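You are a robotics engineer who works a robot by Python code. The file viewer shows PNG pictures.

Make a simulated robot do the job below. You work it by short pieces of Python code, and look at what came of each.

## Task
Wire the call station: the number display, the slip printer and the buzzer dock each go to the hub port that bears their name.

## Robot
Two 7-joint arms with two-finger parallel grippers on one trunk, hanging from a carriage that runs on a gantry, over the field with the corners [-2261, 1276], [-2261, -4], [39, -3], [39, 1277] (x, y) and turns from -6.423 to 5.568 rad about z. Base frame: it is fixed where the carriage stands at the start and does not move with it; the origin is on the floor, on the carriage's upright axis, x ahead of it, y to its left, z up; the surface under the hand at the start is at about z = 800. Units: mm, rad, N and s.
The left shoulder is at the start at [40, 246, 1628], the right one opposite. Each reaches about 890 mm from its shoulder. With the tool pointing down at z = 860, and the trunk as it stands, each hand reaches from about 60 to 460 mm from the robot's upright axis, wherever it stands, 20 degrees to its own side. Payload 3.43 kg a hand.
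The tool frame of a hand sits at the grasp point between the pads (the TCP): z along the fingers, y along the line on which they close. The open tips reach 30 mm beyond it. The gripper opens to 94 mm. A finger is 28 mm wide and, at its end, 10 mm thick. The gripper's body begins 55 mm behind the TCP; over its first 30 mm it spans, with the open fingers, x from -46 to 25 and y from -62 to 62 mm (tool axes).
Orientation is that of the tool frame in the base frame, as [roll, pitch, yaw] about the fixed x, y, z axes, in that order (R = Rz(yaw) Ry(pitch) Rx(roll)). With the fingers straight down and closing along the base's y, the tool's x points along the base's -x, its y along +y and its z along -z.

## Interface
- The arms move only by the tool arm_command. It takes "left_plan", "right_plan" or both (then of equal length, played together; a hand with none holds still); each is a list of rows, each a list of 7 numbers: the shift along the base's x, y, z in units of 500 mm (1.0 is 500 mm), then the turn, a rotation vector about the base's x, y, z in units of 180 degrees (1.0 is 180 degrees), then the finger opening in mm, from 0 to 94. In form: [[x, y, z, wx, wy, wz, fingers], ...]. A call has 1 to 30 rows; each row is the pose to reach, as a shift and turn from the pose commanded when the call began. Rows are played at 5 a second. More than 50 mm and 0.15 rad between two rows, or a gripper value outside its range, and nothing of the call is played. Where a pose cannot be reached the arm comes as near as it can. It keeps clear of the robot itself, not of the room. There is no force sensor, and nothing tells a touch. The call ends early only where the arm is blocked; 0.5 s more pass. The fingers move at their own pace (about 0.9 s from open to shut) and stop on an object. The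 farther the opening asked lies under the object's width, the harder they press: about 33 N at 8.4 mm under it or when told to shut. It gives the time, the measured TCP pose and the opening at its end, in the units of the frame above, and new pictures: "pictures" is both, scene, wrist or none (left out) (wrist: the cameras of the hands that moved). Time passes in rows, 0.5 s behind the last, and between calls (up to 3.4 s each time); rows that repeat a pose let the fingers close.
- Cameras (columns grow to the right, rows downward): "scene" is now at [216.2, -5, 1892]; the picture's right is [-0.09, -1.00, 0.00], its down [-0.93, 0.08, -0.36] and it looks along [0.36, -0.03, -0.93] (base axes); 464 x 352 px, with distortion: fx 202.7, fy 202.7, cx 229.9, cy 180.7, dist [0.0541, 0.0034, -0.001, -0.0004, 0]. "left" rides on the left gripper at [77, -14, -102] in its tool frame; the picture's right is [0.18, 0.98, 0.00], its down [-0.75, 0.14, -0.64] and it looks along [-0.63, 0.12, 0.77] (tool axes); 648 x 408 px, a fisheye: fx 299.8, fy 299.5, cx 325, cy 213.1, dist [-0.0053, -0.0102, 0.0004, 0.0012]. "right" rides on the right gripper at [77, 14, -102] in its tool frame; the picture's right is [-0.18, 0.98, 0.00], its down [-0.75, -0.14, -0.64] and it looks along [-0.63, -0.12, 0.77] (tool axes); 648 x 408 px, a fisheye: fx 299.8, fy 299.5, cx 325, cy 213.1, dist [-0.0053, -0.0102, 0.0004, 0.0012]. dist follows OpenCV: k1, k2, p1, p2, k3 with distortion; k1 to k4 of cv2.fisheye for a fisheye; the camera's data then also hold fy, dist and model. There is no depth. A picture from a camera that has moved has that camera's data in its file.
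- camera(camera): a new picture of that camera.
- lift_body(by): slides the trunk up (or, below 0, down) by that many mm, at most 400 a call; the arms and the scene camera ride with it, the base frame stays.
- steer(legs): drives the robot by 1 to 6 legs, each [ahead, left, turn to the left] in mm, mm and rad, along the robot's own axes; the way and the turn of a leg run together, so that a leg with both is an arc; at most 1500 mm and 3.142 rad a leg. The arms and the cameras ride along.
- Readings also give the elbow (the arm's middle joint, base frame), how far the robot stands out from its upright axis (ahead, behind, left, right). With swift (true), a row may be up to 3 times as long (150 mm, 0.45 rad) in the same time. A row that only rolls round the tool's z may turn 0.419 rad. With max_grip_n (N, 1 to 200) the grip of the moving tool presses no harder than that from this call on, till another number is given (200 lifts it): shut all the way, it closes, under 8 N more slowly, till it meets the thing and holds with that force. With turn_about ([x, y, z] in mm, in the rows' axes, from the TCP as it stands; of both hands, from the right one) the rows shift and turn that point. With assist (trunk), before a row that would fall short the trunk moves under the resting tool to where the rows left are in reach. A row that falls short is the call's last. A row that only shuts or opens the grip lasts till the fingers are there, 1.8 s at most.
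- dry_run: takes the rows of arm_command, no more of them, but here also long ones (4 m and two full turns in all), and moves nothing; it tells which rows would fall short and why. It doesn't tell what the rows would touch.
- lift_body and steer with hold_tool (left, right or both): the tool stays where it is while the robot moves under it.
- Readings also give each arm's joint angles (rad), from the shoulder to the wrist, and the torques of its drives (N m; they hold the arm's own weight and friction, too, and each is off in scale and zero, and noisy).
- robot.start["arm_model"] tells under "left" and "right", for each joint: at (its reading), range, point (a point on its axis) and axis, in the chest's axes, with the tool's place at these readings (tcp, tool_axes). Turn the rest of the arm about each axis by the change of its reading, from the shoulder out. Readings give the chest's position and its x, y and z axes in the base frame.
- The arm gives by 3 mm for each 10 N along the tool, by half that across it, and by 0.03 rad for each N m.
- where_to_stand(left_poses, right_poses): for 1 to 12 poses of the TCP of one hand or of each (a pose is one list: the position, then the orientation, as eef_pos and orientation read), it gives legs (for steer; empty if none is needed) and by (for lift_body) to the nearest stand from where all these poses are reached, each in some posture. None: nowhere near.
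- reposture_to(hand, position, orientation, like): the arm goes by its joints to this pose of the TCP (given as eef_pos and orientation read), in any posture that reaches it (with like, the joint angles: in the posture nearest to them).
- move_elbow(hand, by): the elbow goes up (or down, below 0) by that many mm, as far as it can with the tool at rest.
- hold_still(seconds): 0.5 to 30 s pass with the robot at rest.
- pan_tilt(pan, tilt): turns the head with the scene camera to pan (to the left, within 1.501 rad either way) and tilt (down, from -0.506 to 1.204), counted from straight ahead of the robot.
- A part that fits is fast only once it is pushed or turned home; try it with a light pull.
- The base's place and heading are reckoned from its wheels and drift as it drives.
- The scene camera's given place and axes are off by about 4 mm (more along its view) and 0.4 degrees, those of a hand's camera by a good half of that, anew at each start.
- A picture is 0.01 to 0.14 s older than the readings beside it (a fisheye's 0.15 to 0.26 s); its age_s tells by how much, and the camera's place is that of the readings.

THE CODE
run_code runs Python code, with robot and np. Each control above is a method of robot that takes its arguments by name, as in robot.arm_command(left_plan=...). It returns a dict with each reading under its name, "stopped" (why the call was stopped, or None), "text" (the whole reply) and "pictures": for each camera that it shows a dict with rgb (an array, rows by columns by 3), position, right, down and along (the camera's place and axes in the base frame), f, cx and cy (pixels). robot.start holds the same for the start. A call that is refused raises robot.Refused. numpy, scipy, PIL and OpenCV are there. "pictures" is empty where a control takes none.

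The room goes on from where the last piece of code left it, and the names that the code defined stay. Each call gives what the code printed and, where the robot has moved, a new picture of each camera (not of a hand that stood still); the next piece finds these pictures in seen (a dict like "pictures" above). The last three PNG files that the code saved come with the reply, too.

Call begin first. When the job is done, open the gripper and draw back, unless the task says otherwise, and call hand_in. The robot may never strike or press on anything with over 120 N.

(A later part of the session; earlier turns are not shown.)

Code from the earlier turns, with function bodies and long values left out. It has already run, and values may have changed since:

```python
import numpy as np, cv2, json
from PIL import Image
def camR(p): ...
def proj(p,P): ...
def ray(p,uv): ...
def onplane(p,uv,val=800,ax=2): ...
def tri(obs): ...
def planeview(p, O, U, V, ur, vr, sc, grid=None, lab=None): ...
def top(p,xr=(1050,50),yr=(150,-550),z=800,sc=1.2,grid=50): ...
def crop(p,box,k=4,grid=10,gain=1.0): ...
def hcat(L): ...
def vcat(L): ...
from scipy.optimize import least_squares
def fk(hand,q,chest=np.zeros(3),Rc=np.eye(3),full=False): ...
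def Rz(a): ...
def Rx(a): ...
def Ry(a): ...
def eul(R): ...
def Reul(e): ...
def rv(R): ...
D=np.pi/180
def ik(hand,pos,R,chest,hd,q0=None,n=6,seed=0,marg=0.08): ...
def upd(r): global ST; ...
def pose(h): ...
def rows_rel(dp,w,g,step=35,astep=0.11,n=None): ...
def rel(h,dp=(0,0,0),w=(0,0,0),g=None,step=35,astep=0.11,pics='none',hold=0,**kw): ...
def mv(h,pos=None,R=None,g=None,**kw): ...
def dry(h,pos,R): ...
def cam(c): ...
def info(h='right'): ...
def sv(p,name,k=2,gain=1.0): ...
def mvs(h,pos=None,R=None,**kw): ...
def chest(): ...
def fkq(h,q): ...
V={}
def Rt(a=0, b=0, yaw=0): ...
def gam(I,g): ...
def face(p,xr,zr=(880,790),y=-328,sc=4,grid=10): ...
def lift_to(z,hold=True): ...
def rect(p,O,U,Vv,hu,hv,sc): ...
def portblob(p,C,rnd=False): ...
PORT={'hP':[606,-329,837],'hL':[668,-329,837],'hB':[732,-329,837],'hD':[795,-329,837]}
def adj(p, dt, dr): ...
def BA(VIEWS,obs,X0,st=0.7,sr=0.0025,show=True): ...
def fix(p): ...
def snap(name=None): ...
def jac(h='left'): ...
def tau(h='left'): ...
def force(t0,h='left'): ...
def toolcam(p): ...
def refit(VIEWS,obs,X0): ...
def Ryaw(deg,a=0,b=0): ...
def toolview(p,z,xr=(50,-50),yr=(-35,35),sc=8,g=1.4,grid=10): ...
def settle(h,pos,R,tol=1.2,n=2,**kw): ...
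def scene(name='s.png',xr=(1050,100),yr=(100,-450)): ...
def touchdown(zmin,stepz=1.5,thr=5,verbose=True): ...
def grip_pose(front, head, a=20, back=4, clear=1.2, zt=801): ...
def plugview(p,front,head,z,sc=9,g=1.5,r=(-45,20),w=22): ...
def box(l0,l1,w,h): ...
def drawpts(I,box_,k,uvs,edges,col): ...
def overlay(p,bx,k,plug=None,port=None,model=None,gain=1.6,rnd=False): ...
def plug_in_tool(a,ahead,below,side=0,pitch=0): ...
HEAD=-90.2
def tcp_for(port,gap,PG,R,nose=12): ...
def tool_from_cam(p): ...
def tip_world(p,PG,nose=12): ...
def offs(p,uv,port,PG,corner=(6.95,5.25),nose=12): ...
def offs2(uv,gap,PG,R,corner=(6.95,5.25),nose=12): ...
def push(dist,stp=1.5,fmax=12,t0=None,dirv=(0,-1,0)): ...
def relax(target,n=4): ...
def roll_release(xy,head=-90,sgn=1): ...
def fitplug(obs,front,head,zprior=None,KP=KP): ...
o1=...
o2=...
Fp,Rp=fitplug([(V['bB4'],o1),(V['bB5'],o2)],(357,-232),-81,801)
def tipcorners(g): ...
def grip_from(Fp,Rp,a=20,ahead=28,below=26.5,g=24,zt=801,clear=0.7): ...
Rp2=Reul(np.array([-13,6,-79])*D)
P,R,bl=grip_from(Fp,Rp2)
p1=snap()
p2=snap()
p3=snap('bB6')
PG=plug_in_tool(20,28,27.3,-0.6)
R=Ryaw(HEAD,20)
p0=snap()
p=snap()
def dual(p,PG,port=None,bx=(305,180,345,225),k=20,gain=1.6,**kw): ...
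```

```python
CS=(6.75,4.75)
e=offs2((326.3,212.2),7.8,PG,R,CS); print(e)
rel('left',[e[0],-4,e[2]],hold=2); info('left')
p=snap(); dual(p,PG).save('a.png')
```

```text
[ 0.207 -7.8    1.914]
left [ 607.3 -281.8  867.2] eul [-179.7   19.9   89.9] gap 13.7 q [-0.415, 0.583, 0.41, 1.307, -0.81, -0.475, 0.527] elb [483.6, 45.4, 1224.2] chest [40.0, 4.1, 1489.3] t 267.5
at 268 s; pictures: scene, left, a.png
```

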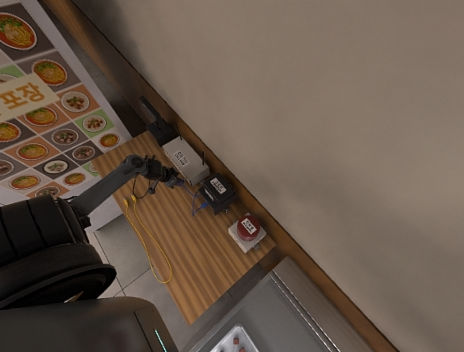

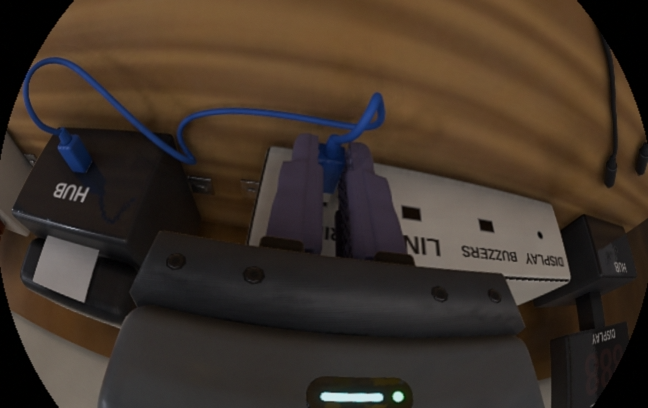

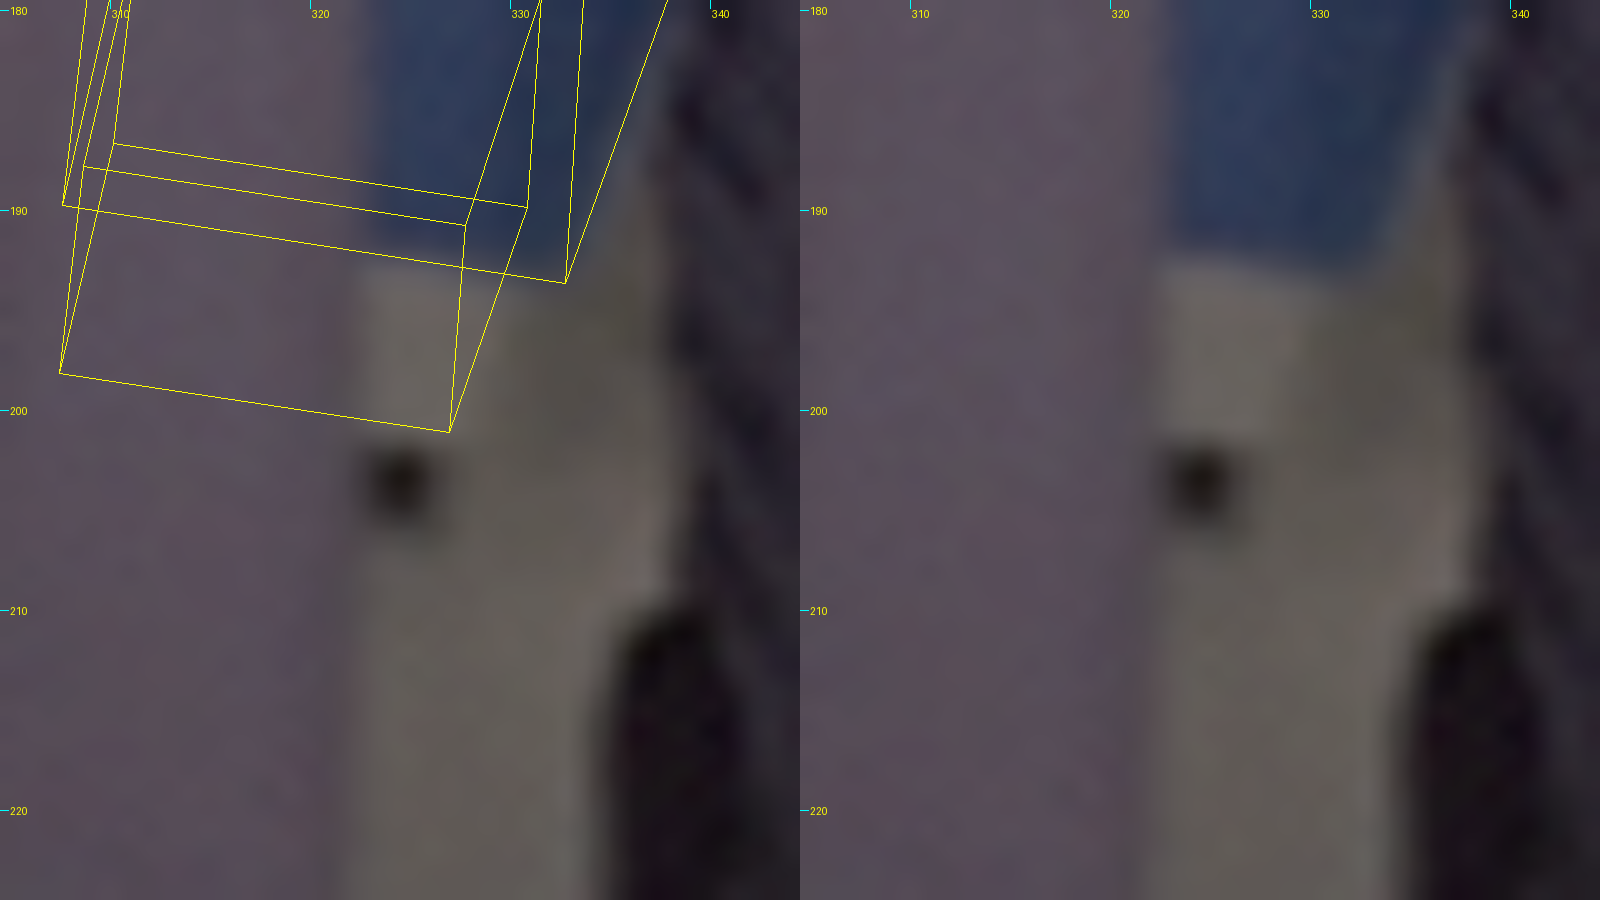

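```python
print(offs2((326.4,205.6),4,PG,R,CS))
rel('left',[-0.6,0,-0.4],hold=1)
t0,dd=push(12,fmax=8)
p=snap(); dual(p,PG).save('a.png')
```

```text
[-0.554 -4.    -0.389]
1.5 [607.1, -284.5, 867.1] moved 2.4 [0. 0. 0.]
3.0 [607.0, -284.8, 868.0] moved 2.7 [-0.7  0.4 -0.5]
4.5 [606.8, -286.1, 867.4] moved 4.0 [-0.8 -0.8 -1.2]
6.0 [606.8, -288.4, 866.1] moved 6.3 [-0.8 -4.7 -3.7]
7.5 [606.7, -289.3, 869.1] moved 7.2 [ 0.2 -4.9 -5.4]
9.0 [607.3, -290.1, 868.6] moved 8.0 [ 0.  -5.  -4.3]
10.5 [607.5, -290.6, 868.5] moved 8.5 [ 1.2 -6.1 -6.8]
12.0 [606.5, -291.3, 868.0] moved 9.2 [ 0.3 -7.9 -5.5]
at 272 s; pictures: scene, left, a.png
```

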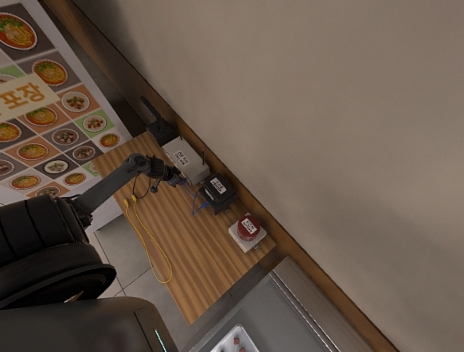

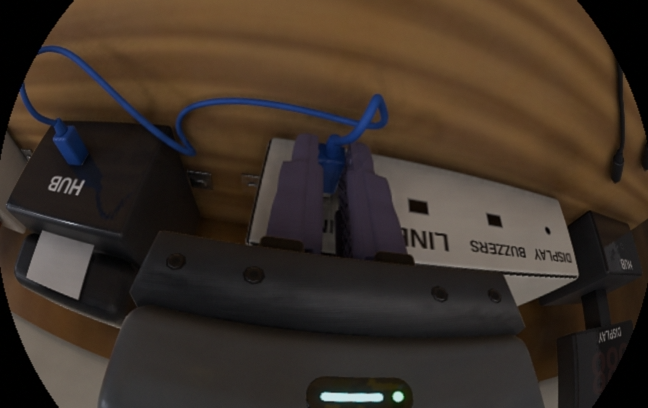

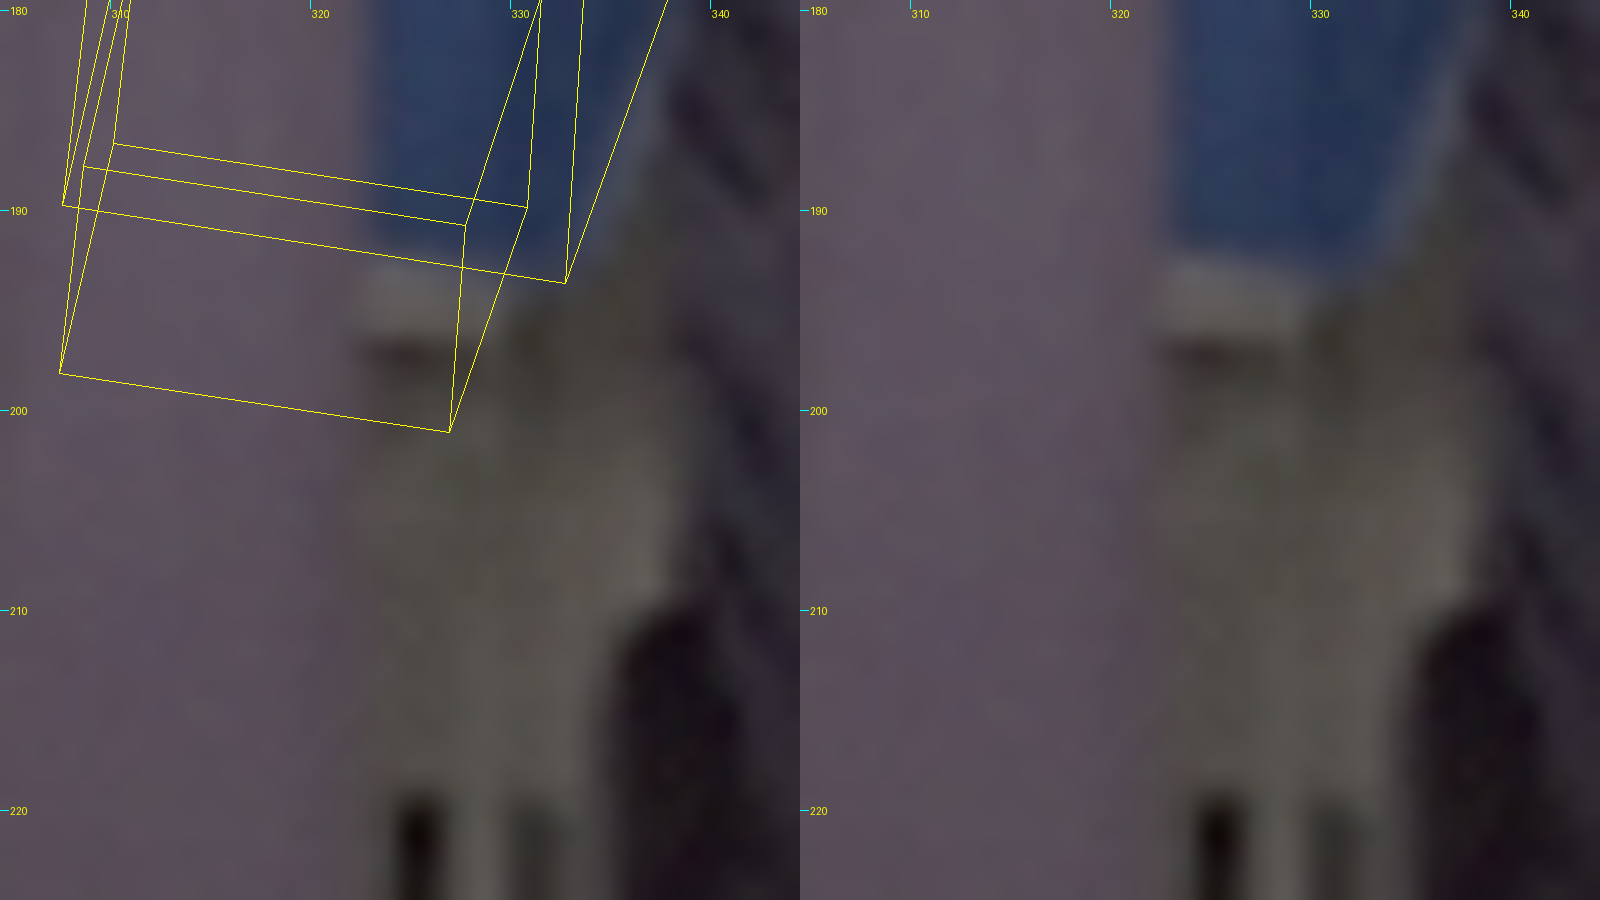

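```python
t0,dd=push(18,fmax=21,t0=t0)
pa=snap()
def pulltest(t0,first=8):
    back=first; relax([0,first,0])
    for i in range(8):
        if force(t0)[1]>2.5: break
        relax([0,1.5,0]); back+=1.5
    return back
pulltest(t0)
pb=snap()
hcat([overlay(q,(305,180,345,225),20,gain=1.8) for q in (pa,pb)]).save('a.png')
```

```text
1.5 [606.8, -292.1, 867.4] moved 0.8 [ 0.2 -8.  -3.9]
3.0 [607.5, -292.7, 867.4] moved 1.4 [  0.6 -11.2  -5.9]
4.5 [607.0, -293.2, 867.5] moved 1.9 [ -0.1 -13.4  -6. ]
6.0 [606.7, -295.1, 868.3] moved 3.8 [ -0.9 -12.4  -6.3]
7.5 [608.1, -297.2, 869.4] moved 5.9 [ -0.  -12.1  -5.4]
9.0 [608.1, -297.2, 869.3] moved 5.9 [  1.3 -12.3  -7.6]
10.5 [608.1, -297.3, 869.4] moved 6.0 [ -0.1 -13.7  -7.4]
12.0 [608.2, -297.4, 869.4] moved 6.1 [  3.2 -17.6 -11.2]
13.5 [608.2, -297.5, 869.5] moved 6.2 [  0.9 -20.4 -12.3]
15.0 [608.2, -297.6, 869.6] moved 6.3 [  1.5 -23.1 -13. ]
relaxed [608.0, -297.4, 869.4] [ -0.4 -10.2  -4.7]
relaxed [607.9, -297.3, 869.3] [-0.4 -8.9 -4.8]
relaxed [607.9, -297.2, 869.3] [-0.7 -6.5 -3.1]
relaxed [607.8, -297.2, 869.2] [-1.4 -4.2 -2.5]
relaxed [607.8, -297.1, 869.1] [-2.2 -1.1 -1.1]
relaxed [607.8, -296.9, 869.0] [-0.9  2.5 -0.7]
relaxed [607.8, -296.8, 868.9] [-2.4  5.8  2.1]
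at 281 s; pictures: scene, left, a.png
```

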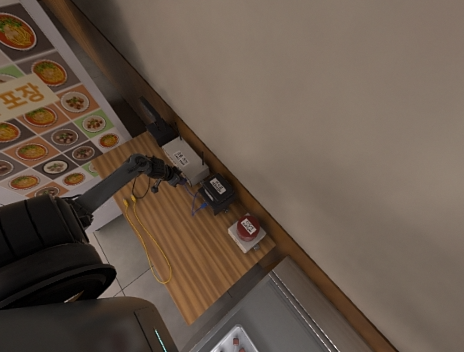

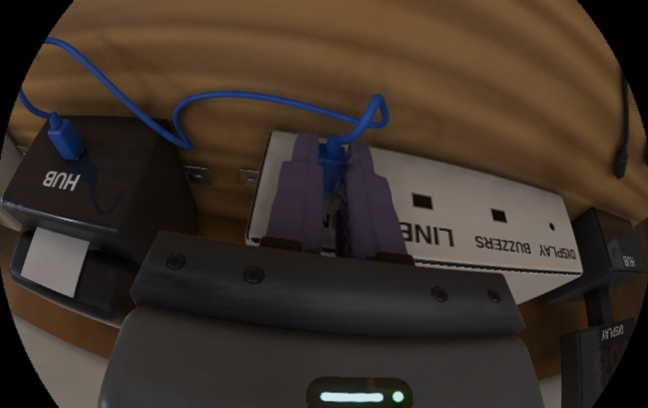

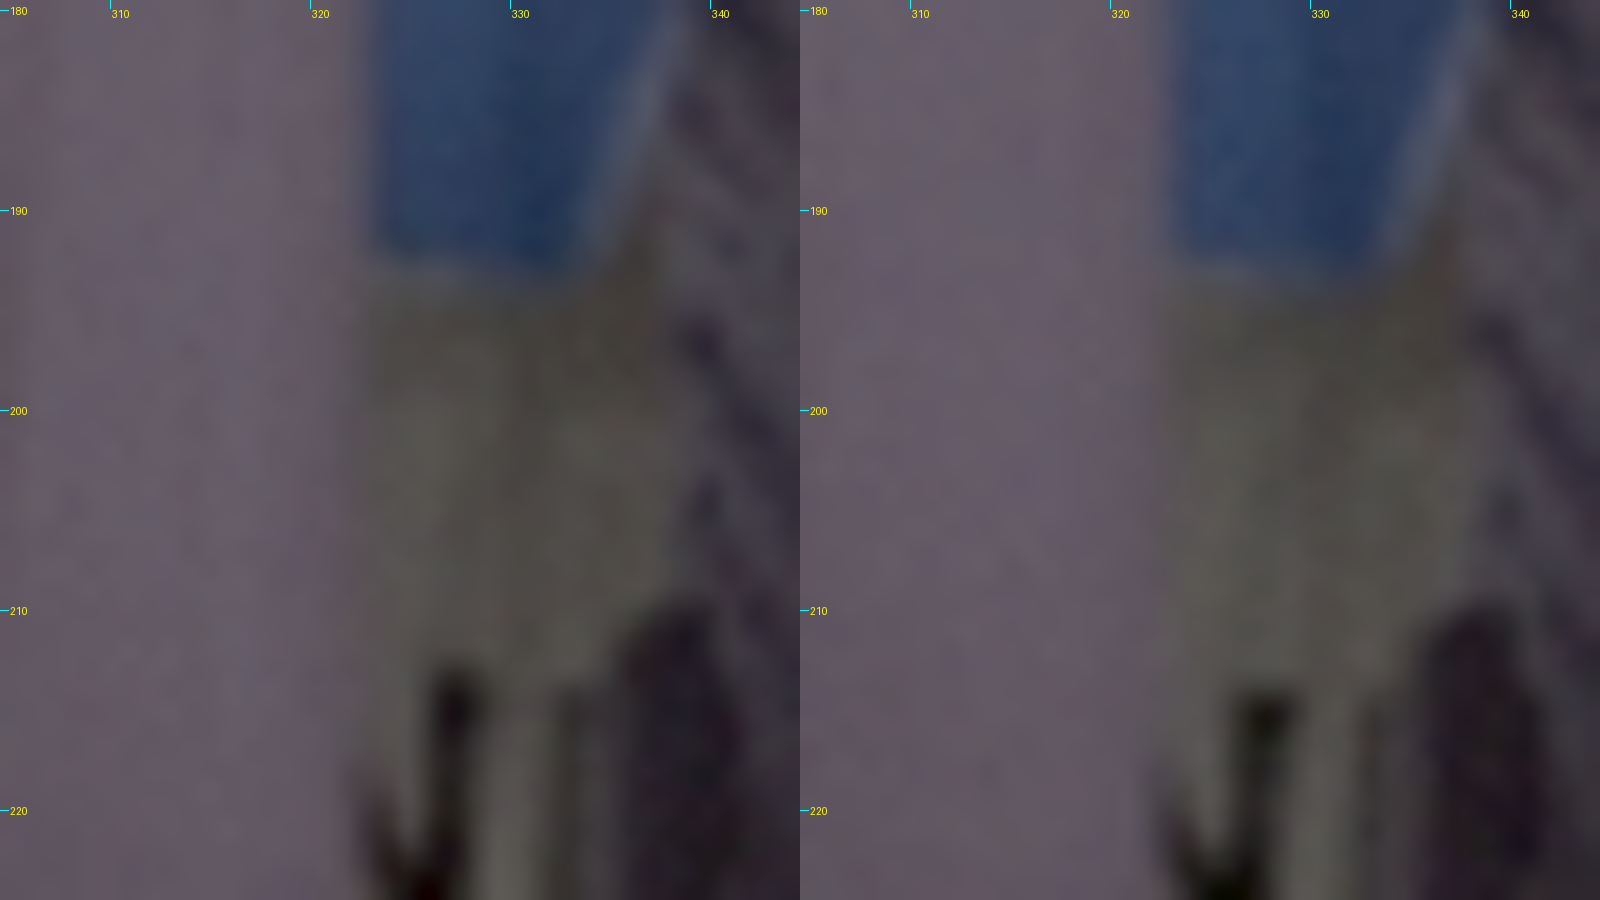

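```python
relax([0,-9,0]); relax([0,4.5,0])
rel('left',g=32,hold=4)
rel('left',[0,3,50],step=10); info('left')
mvs('left',[660,-270,915],Ryaw(-120,5),g=70); p=snap('chk_hP'); sv(p,'a.png',gain=1.5)
mvs('left',[760,-230,915],Ryaw(-80,5,15)); 
lift_to(1300); info('left')
```

```text
relaxed [607.9, -297.1, 869.2] [-0.8 -7.4 -4.3]
relaxed [607.9, -297.0, 869.1] [-0.2 -1.9 -2. ]
left [ 606.8 -292.9  917.8] eul [-179.9   19.8   90. ] gap 31.7 q [-0.452, 0.611, 0.483, 1.461, -0.934, -0.546, 0.67] elb [493.2, 56.9, 1235.4] chest [38.5, 2.9, 1491.0] t 286.1
left [ 760.7 -231.4  917.4] eul [165.    4.8  99. ] gap 69.8 q [-0.672, 1.012, 0.85, 1.529, -1.464, -0.656, 1.23] elb [587.5, 47.8, 1163.8] chest [39.4, 5.4, 1300.6] t 292.8
at 293 s; pictures: scene, right, left, a.png
```

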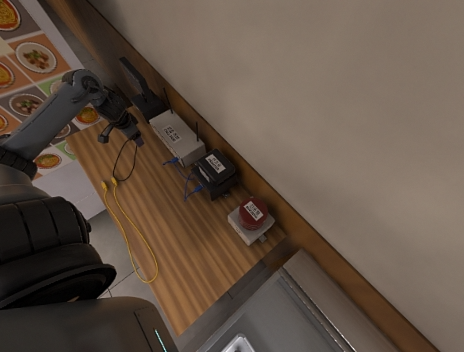

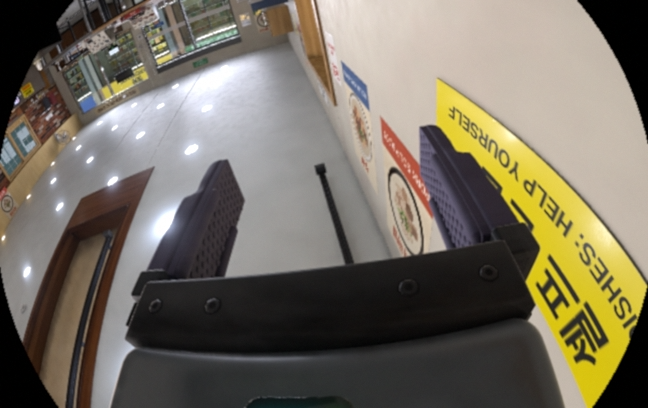

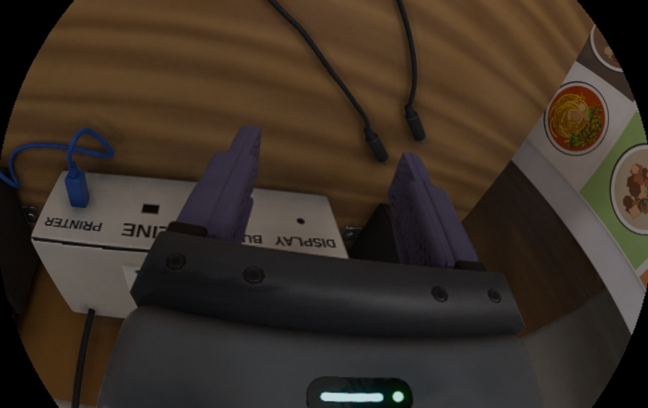

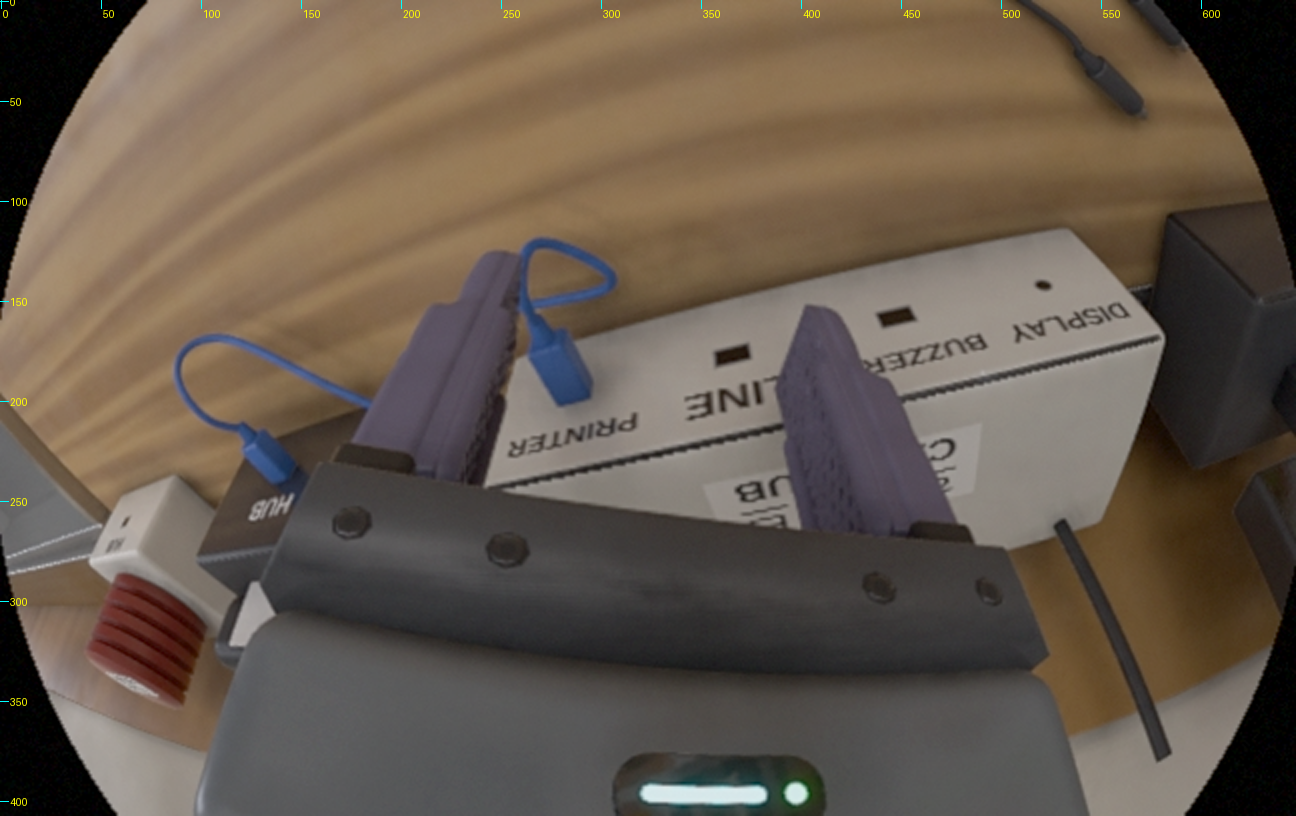

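```python
for hd,a in ((-125,40),(-120,30),(-115,35)):
    t=dry('left',[740,-170,940],Ryaw(hd,a,0)); print(hd,a,t[:160])
    if 'short' not in t:
        mv('left',[740,-170,940],Ryaw(hd,a,0)); info('left'); p=snap('back'); sv(p,'a.png',gain=1.4); break
```

```text
-125 40 every row is in reach
left [ 739.1 -170.2  938.9] eul [179.9  40.2  54.8] gap 69.8 q [-1.065, 0.977, 1.11, 1.192, -1.41, 0.456, 0.04] elb [583.3, 98.8, 1202.1] chest [39.7, 3.4, 1295.8] t 295.3
at 295 s; pictures: scene, left, a.png
```

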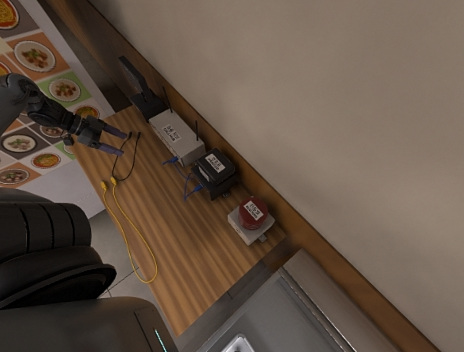

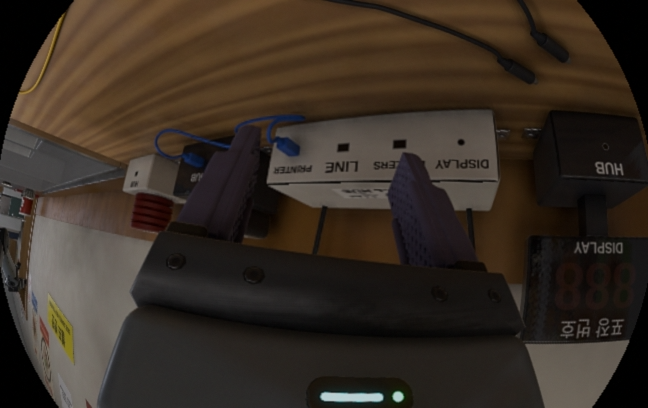

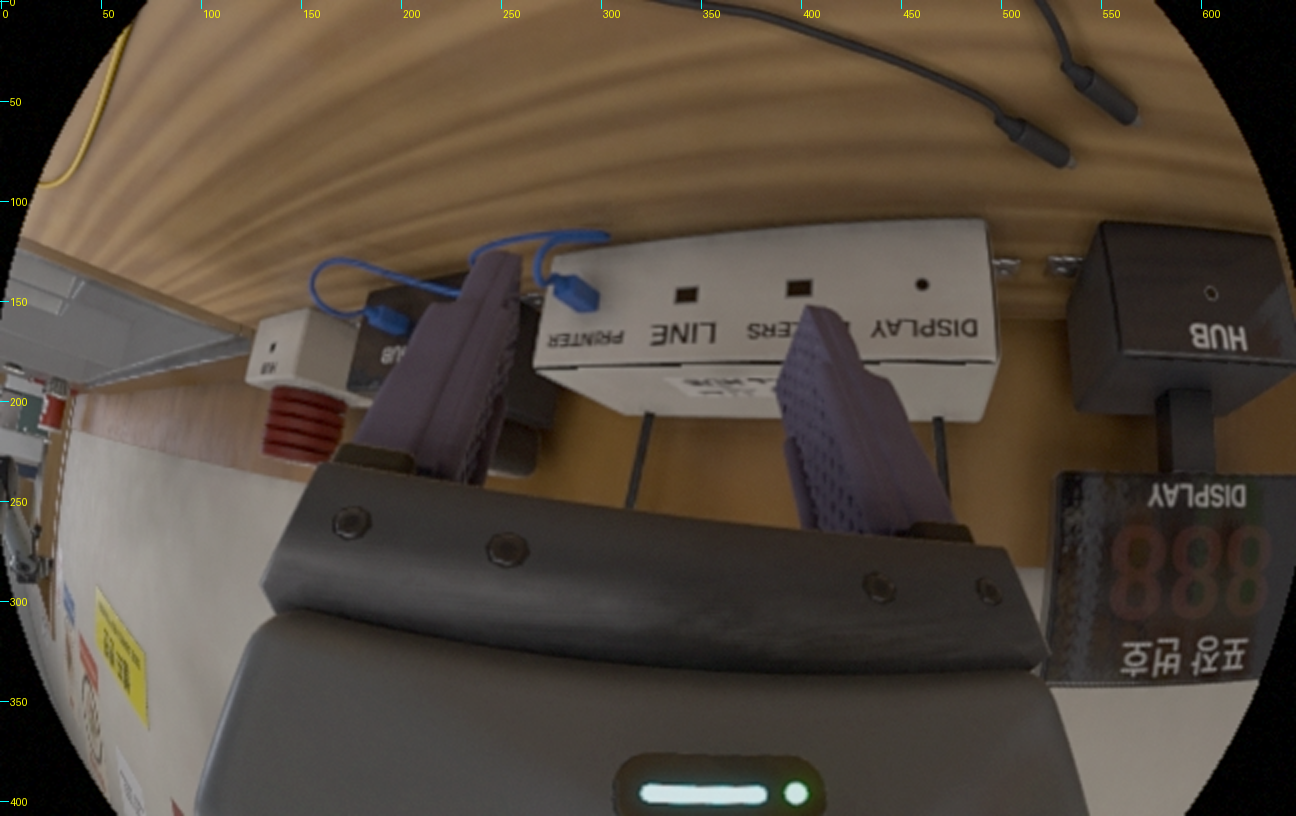

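```python
print(tri([(V['back'],(604.7,145.8)),(fix(V['h2']),(537.5,239))]))
for hd,a in ((-150,32),(-145,28),(-140,25)):
    t=dry('left',[700,-190,940],Ryaw(hd,a,0)); print(hd,a,t[:160])
    if 'short' not in t:
        mv('left',[700,-190,940],Ryaw(hd,a,0)); info('left'); p=snap('back2'); sv(p,'a.png',gain=1.4); break
print([proj(p,[39,4,z]) for z in (850,950,1050,1150)])
```

```text
(array([ 940.763, -317.958,  844.369]), [array([ 0. , -0.4]), array([-0.1,  0.4])])
-150 32 every row is in reach
left [ 700.8 -189.   939.2] eul [-179.9   31.9   30.2] gap 69.8 q [-1.147, 1.14, 1.037, 1.281, -1.475, 0.426, -0.171] elb [607.3, 63.7, 1235.4] chest [39.9, 3.5, 1295.8] t 296.7
[array([ 88.878, 202.96 ]), array([ 78.365, 243.88 ]), array([ 70.648, 285.989]), array([ 66.1 , 327.71])]
at 297 s; pictures: scene, left, a.png
```

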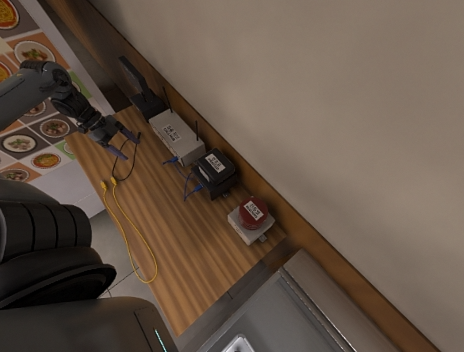

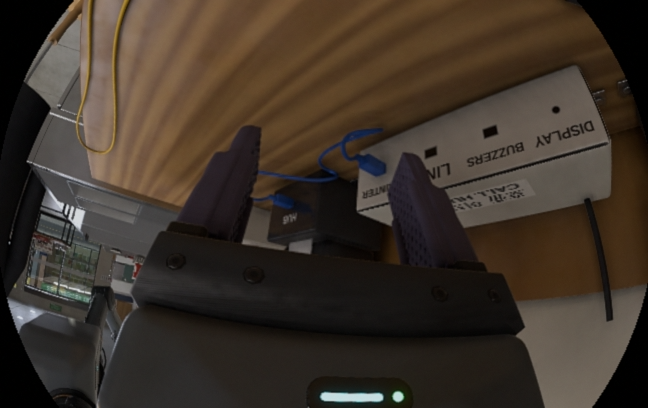

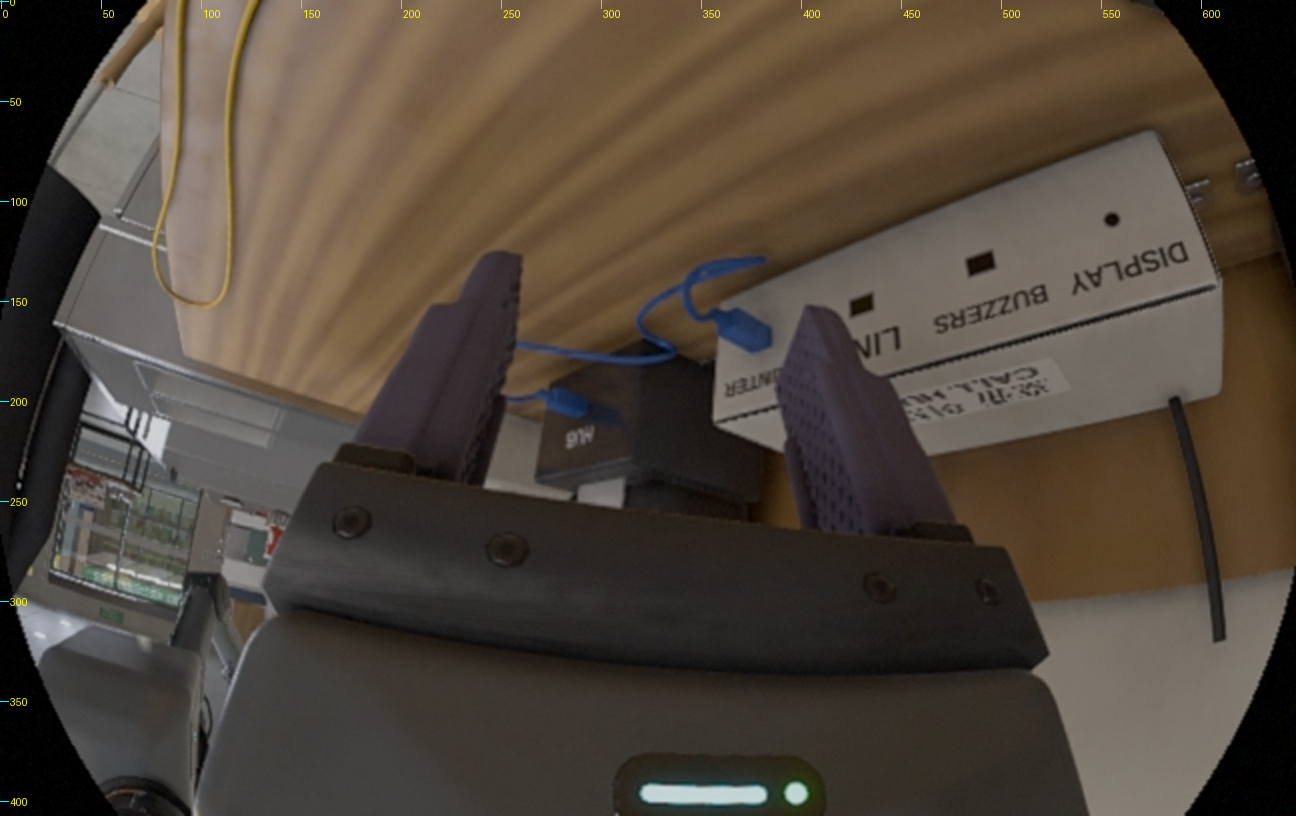

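```python
mvs('left',[780,-220,915],Ryaw(-90,10,10),g=50); info('left')
r=upd(robot.move_elbow(hand='left',by=-150)); info('left')
mvs('left',[850,-235,890],Ryaw(-80,10,20)); info('left')
lift_to(1220); info('left')
print(dry('left',[930,-262,875],Ryaw(-90,20,25)))
mvs('left',[930,-255,875],Ryaw(-90,20,25),hold=1); info('left')
p=snap('ds1'); sv(p,'a.png',gain=1.8)
```

```text
left [ 780.1 -220.6  914.3] eul [169.8   9.6  88.3] gap 49.8 q [-0.949, 1.049, 0.976, 1.477, -1.253, -0.342, 0.948] elb [589.9, 70.7, 1201.3] chest [39.6, 3.2, 1299.2] t 299.2
left [ 780.4 -220.2  914.5] eul [169.9   9.7  88.2] gap 49.8 q [-0.658, 0.932, 0.986, 1.428, -1.429, -0.546, 0.827] elb [571.5, 61.9, 1145.3] chest [39.4, 3.1, 1299.6] t 300.1
left [ 849.9 -235.8  892.3] eul [159.7   9.7  96.1] gap 49.8 q [-0.668, 1.063, 0.775, 1.25, -1.091, -0.569, 0.853] elb [592.9, 34.8, 1168.9] chest [39.8, 3.2, 1299.0] t 301.2
left [ 849.4 -235.9  890.1] eul [159.7   9.7  96.1] gap 49.8 q [-0.74, 1.101, 1.014, 1.333, -1.328, -0.6, 0.956] elb [601.1, 35.9, 1111.4] chest [39.9, 4.0, 1220.3] t 303.0
every row is in reach
left [ 931.3 -254.8  877.2] eul [153.7  17.8  81.6] gap 49.8 q [-0.677, 1.155, 0.895, 1.004, -0.958, -0.311, 0.436] elb [608.8, 18.4, 1119.4] chest [39.7, 4.2, 1220.3] t 304.3
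at 304 s; pictures: scene, right, left, a.png
```

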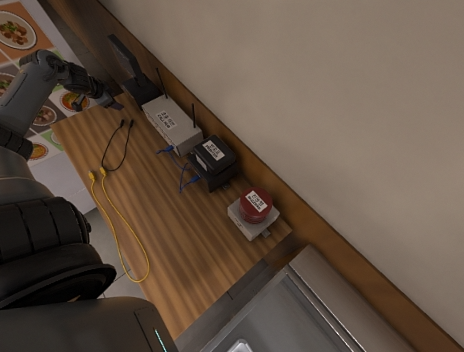

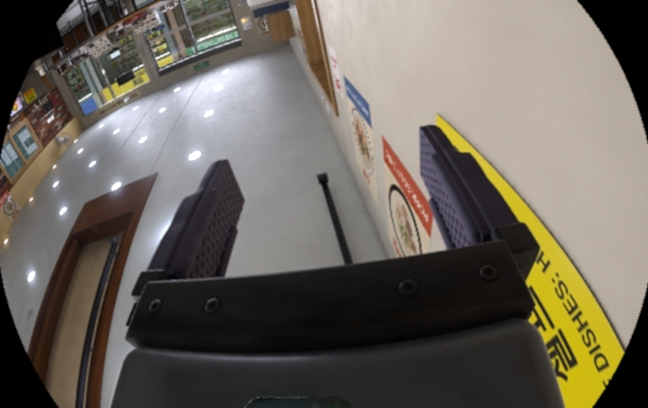

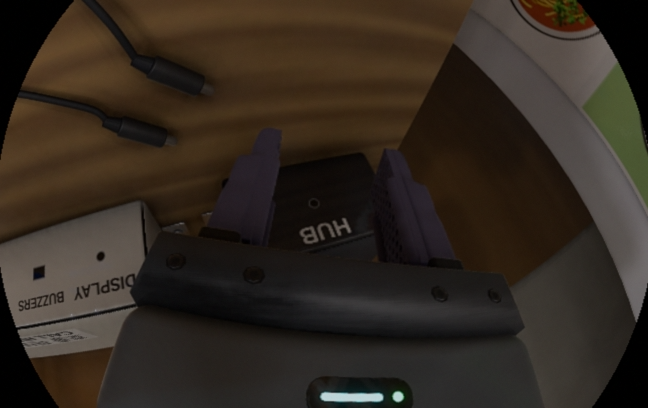

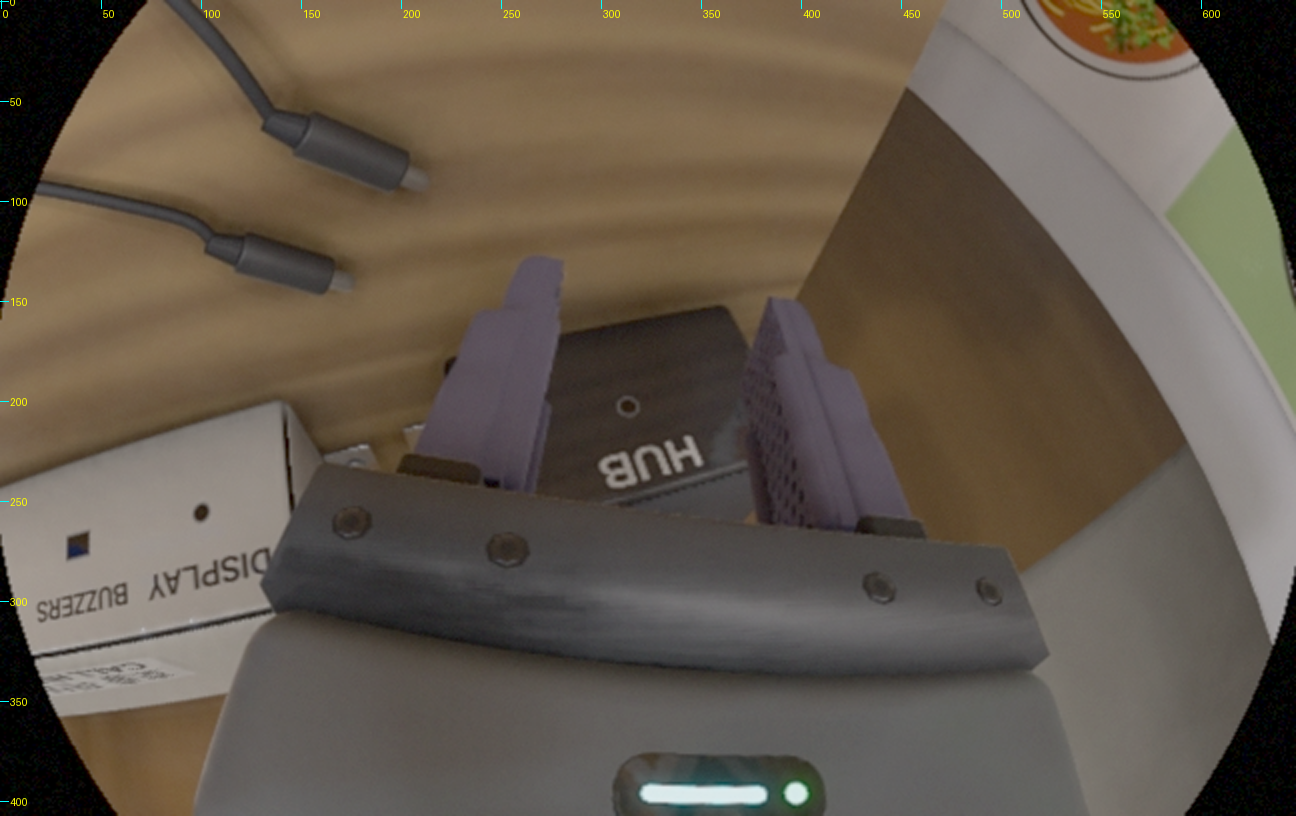

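```python
print(tri([(V['back'],(604.7,145.8)),(fix(V['h2']),(537.5,239)),(V['ds1'],(313.5,202.3))]))
print(onplane(V['ds1'],(313.5,202.3),-328.3,1),onplane(V['ds1'],(100.5,256),-327.7,1))
mvs('left',[870,-235,870],Ryaw(-50,0,10),hold=1); info('left')
p=snap('k1')
hcat([gam(top(q,(915,815),(-195,-290),z=806,sc=8,grid=10),1.8) for q in (V['ds1'],p)]).save('a.png')
```

```text
(array([ 947.341, -323.962,  840.631]), [array([ 2.5, -1. ]), array([-0.8, -0. ]), array([-2.5,  2.2])])
[ 951.184 -328.3    837.046] [ 791.054 -327.7    837.549]
left [ 868.6 -235.7  870. ] eul [169.8   0.  130.1] gap 49.8 q [0.206, 1.381, -0.091, 0.672, -1.464, -0.382, 1.386] elb [615.9, -84.3, 1162.1] chest [39.1, 4.6, 1219.0] t 306.7
at 307 s; pictures: scene, left, a.png
```

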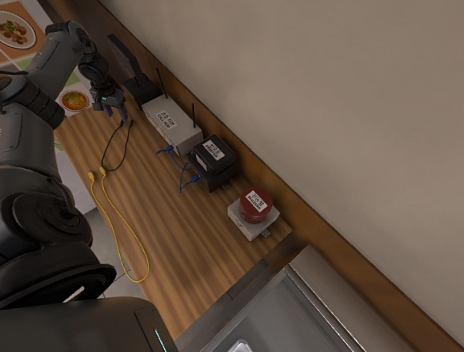

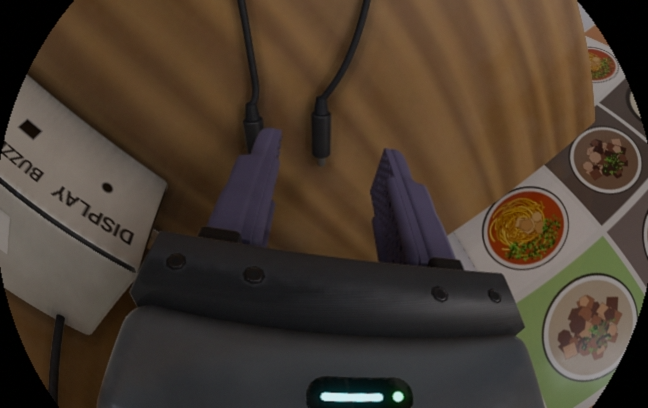

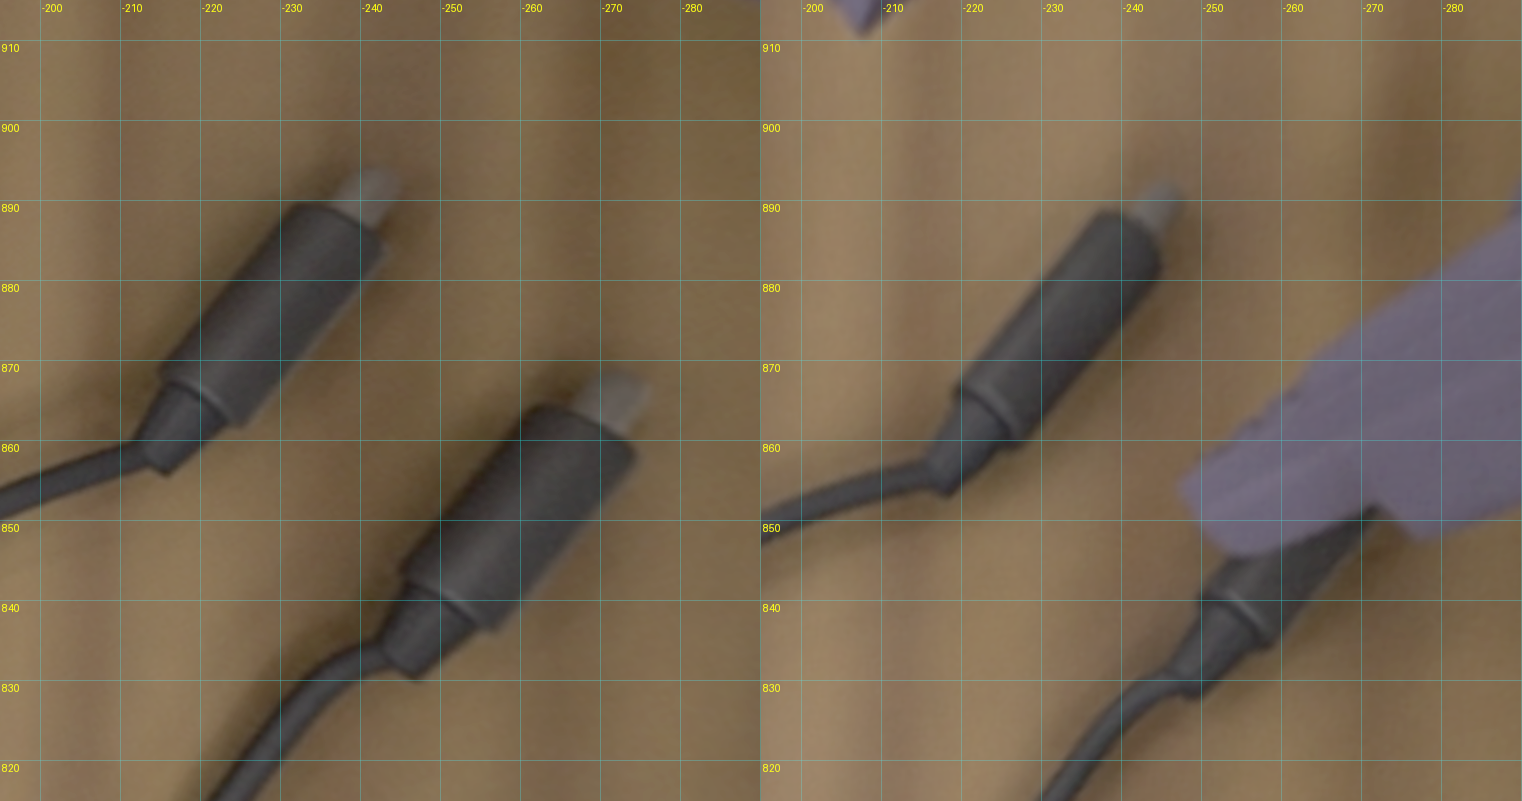

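```python
P,R=grip_pose((884.5,-239.5),-39.5,a=10,back=5,clear=0.8); print(P)
print(dry('left',P+[0,0,16],R))
for cz in (1220,1150):
    for (PP,RR) in ((P,R),(np.array([938,-303,865]),Ryaw(-90,10,15)),(np.array([938,-303,865]),Ryaw(-90,10,25))):
        e,q=ik('left',PP,RR,[39,4,cz],-np.pi/2,q0=np.array([0.2,0.6,1.2,0.9,-0.5,-1.5,0]),n=1); print(cz,round(e,1),q,fk('left',q,np.array([39,4,cz]),Rz(-np.pi/2),True)[2][3])
```

```text
[ 865.984 -224.236  833.775]
every row is in reach
1220 0.0 [ 0.254  0.591  1.327  1.177 -0.375 -1.657 -0.123] [ 499.031 -109.797  965.822]
1220 0.0 [ 0.41   0.857  1.061  0.743 -0.352 -1.354 -0.914] [ 559.184 -130.126 1041.536]
1220 0.0 [ 0.249  0.78   1.033  0.943 -0.422 -1.246 -0.766] [ 542.553 -106.246 1008.787]
1150 0.0 [ 0.295  0.624  1.261  1.304 -0.127 -1.822 -0.326] [ 507.313 -119.972  906.297]
1150 0.0 [ 0.482  0.856  1.062  0.894 -0.254 -1.539 -1.025] [ 558.894 -142.877  978.405]
1150 0.0 [ 0.326  0.798  1.072  1.058 -0.445 -1.423 -0.802] [ 547.023 -119.625  949.422]
at 307 s; pictures: scene
```

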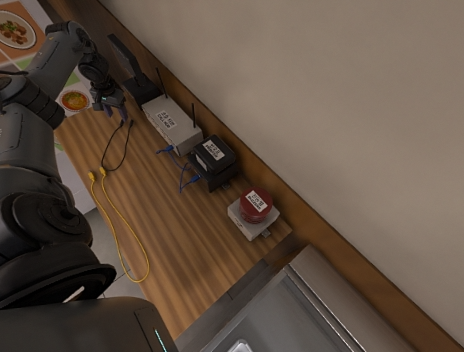

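```python
settle('left',P+[0,0,16],R,g=26); info('left')
p=snap('k2')
hcat([plugview(p,(884.5,-239.5),-39.5,806,g=1.9),crop(p,(280,90,380,200),6,10,1.9)]).save('a.png')
```

```text
left [ 866.5 -224.5  850.3] eul [-179.9   10.1  140.5] gap 25.7 q [-0.567, 1.257, 0.709, 0.906, -1.312, -0.278, 1.541] elb [614.0, -10.5, 1138.3] chest [40.9, 3.8, 1222.8] t 308.7
at 309 s; pictures: scene, left, a.png
```

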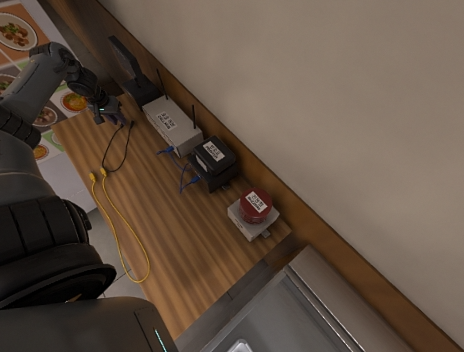

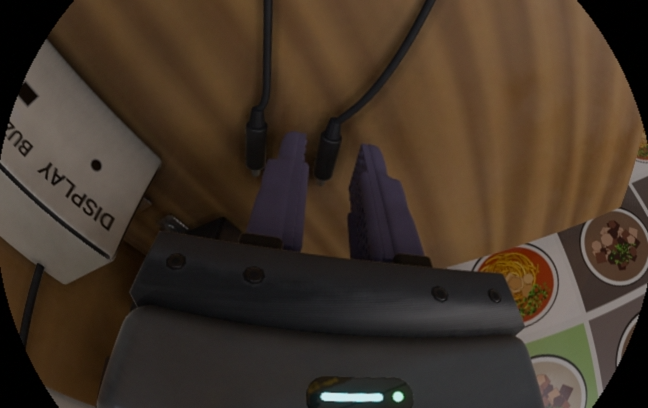

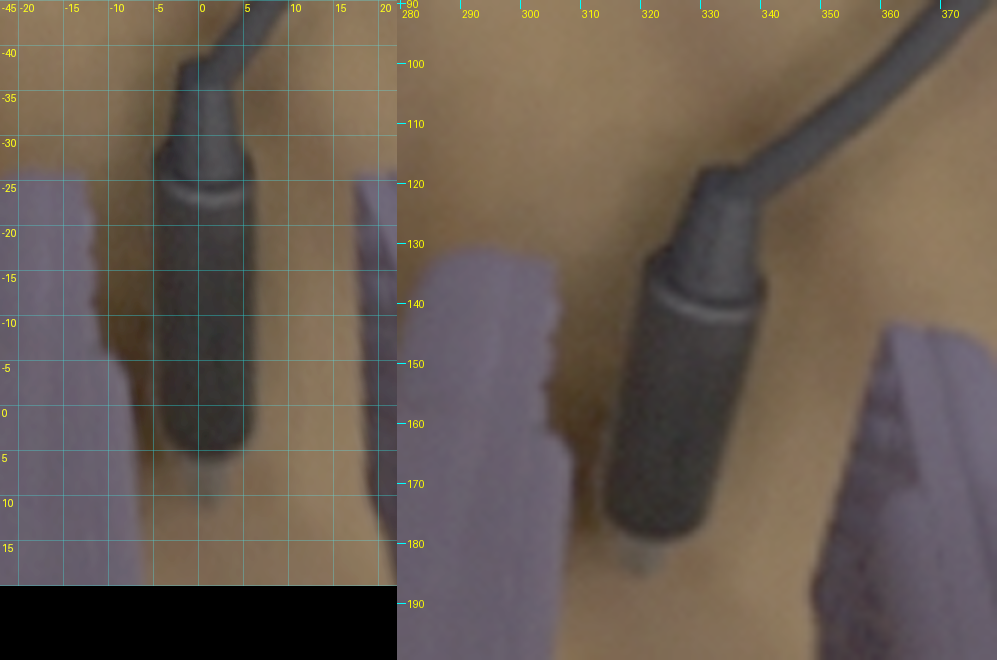

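```python
d=np.array([np.cos(-39.5*D),np.sin(-39.5*D),0]); n=np.array([-d[1],d[0],0])
P2=P+d*1+n*0.8
settle('left',P2+[0,0,3],R,step=6); info('left')
lag=touchdown(828,stepz=1.2,thr=4)
rel('left',[0,0,max(lag,0)+1.0],hold=1); info('left')
p1=snap('k3')
rel('left',g=0,hold=5); info('left')
p2=snap('k4')
rel('left',[0,0,36],step=10); info('left')
p3=snap('k5')
def cyl(l0,l1,dia,n=16): return np.array([[l,dia/2*np.cos(a),dia/2*np.sin(a)] for l in (l0,l1) for a in np.arange(n)*2*np.pi/n])
PL_rd=[cyl(-27,0,10.4),cyl(0,9.5,5.5)]
PG=plug_in_tool(10,24,27.3,-0.6)
hcat([overlay(q,(290,115,370,215),8,PG if i<2 else None,model=PL_rd,gain=2) for i,q in enumerate((p1,p2,p3))]).save('a.png')
```

```text
left [ 868.4 -224.5  836.9] eul [-179.9   10.1  140.5] gap 25.7 q [-0.527, 1.257, 0.637, 0.876, -1.279, -0.258, 1.527] elb [611.1, -14.9, 1134.8] chest [40.7, 3.9, 1222.8] t 309.6
0 [869.1, -223.3, 835.7] [0. 0. 0.] 0.0
1 [868.4, -224.6, 831.8] [-0.2 -1.3 -0.8] -2.7
2 [866.9, -223.5, 833.3] [-0.4 -0.   0.1] -0.0
3 [867.6, -225.5, 832.6] [-0.3 -2.  -2.8] 0.5
4 [867.6, -225.5, 832.6] [ 1.7 -1.5 -4.2] 1.7
left [ 867.1 -225.7  832.7] eul [-180.    10.   140.5] gap 26.2 q [-0.511, 1.255, 0.611, 0.871, -1.269, -0.253, 1.525] elb [613.3, -16.3, 1134.6] chest [40.8, 3.9, 1222.7] t 313.0
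left [ 867.1 -225.6  832.7] eul [-180.    10.1  140.5] gap 10.4 q [-0.511, 1.255, 0.611, 0.871, -1.269, -0.253, 1.525] elb [612.5, -17.6, 1134.1] chest [40.8, 3.9, 1222.8] t 314.7
left [ 867.6 -225.5  867. ] eul [-180.    10.   140.5] gap 10.4 q [-0.635, 1.279, 0.782, 0.927, -1.346, -0.265, 1.567] elb [618.9, -11.9, 1147.4] chest [40.9, 3.9, 1222.6] t 315.9
at 316 s; pictures: scene, left, a.png
```

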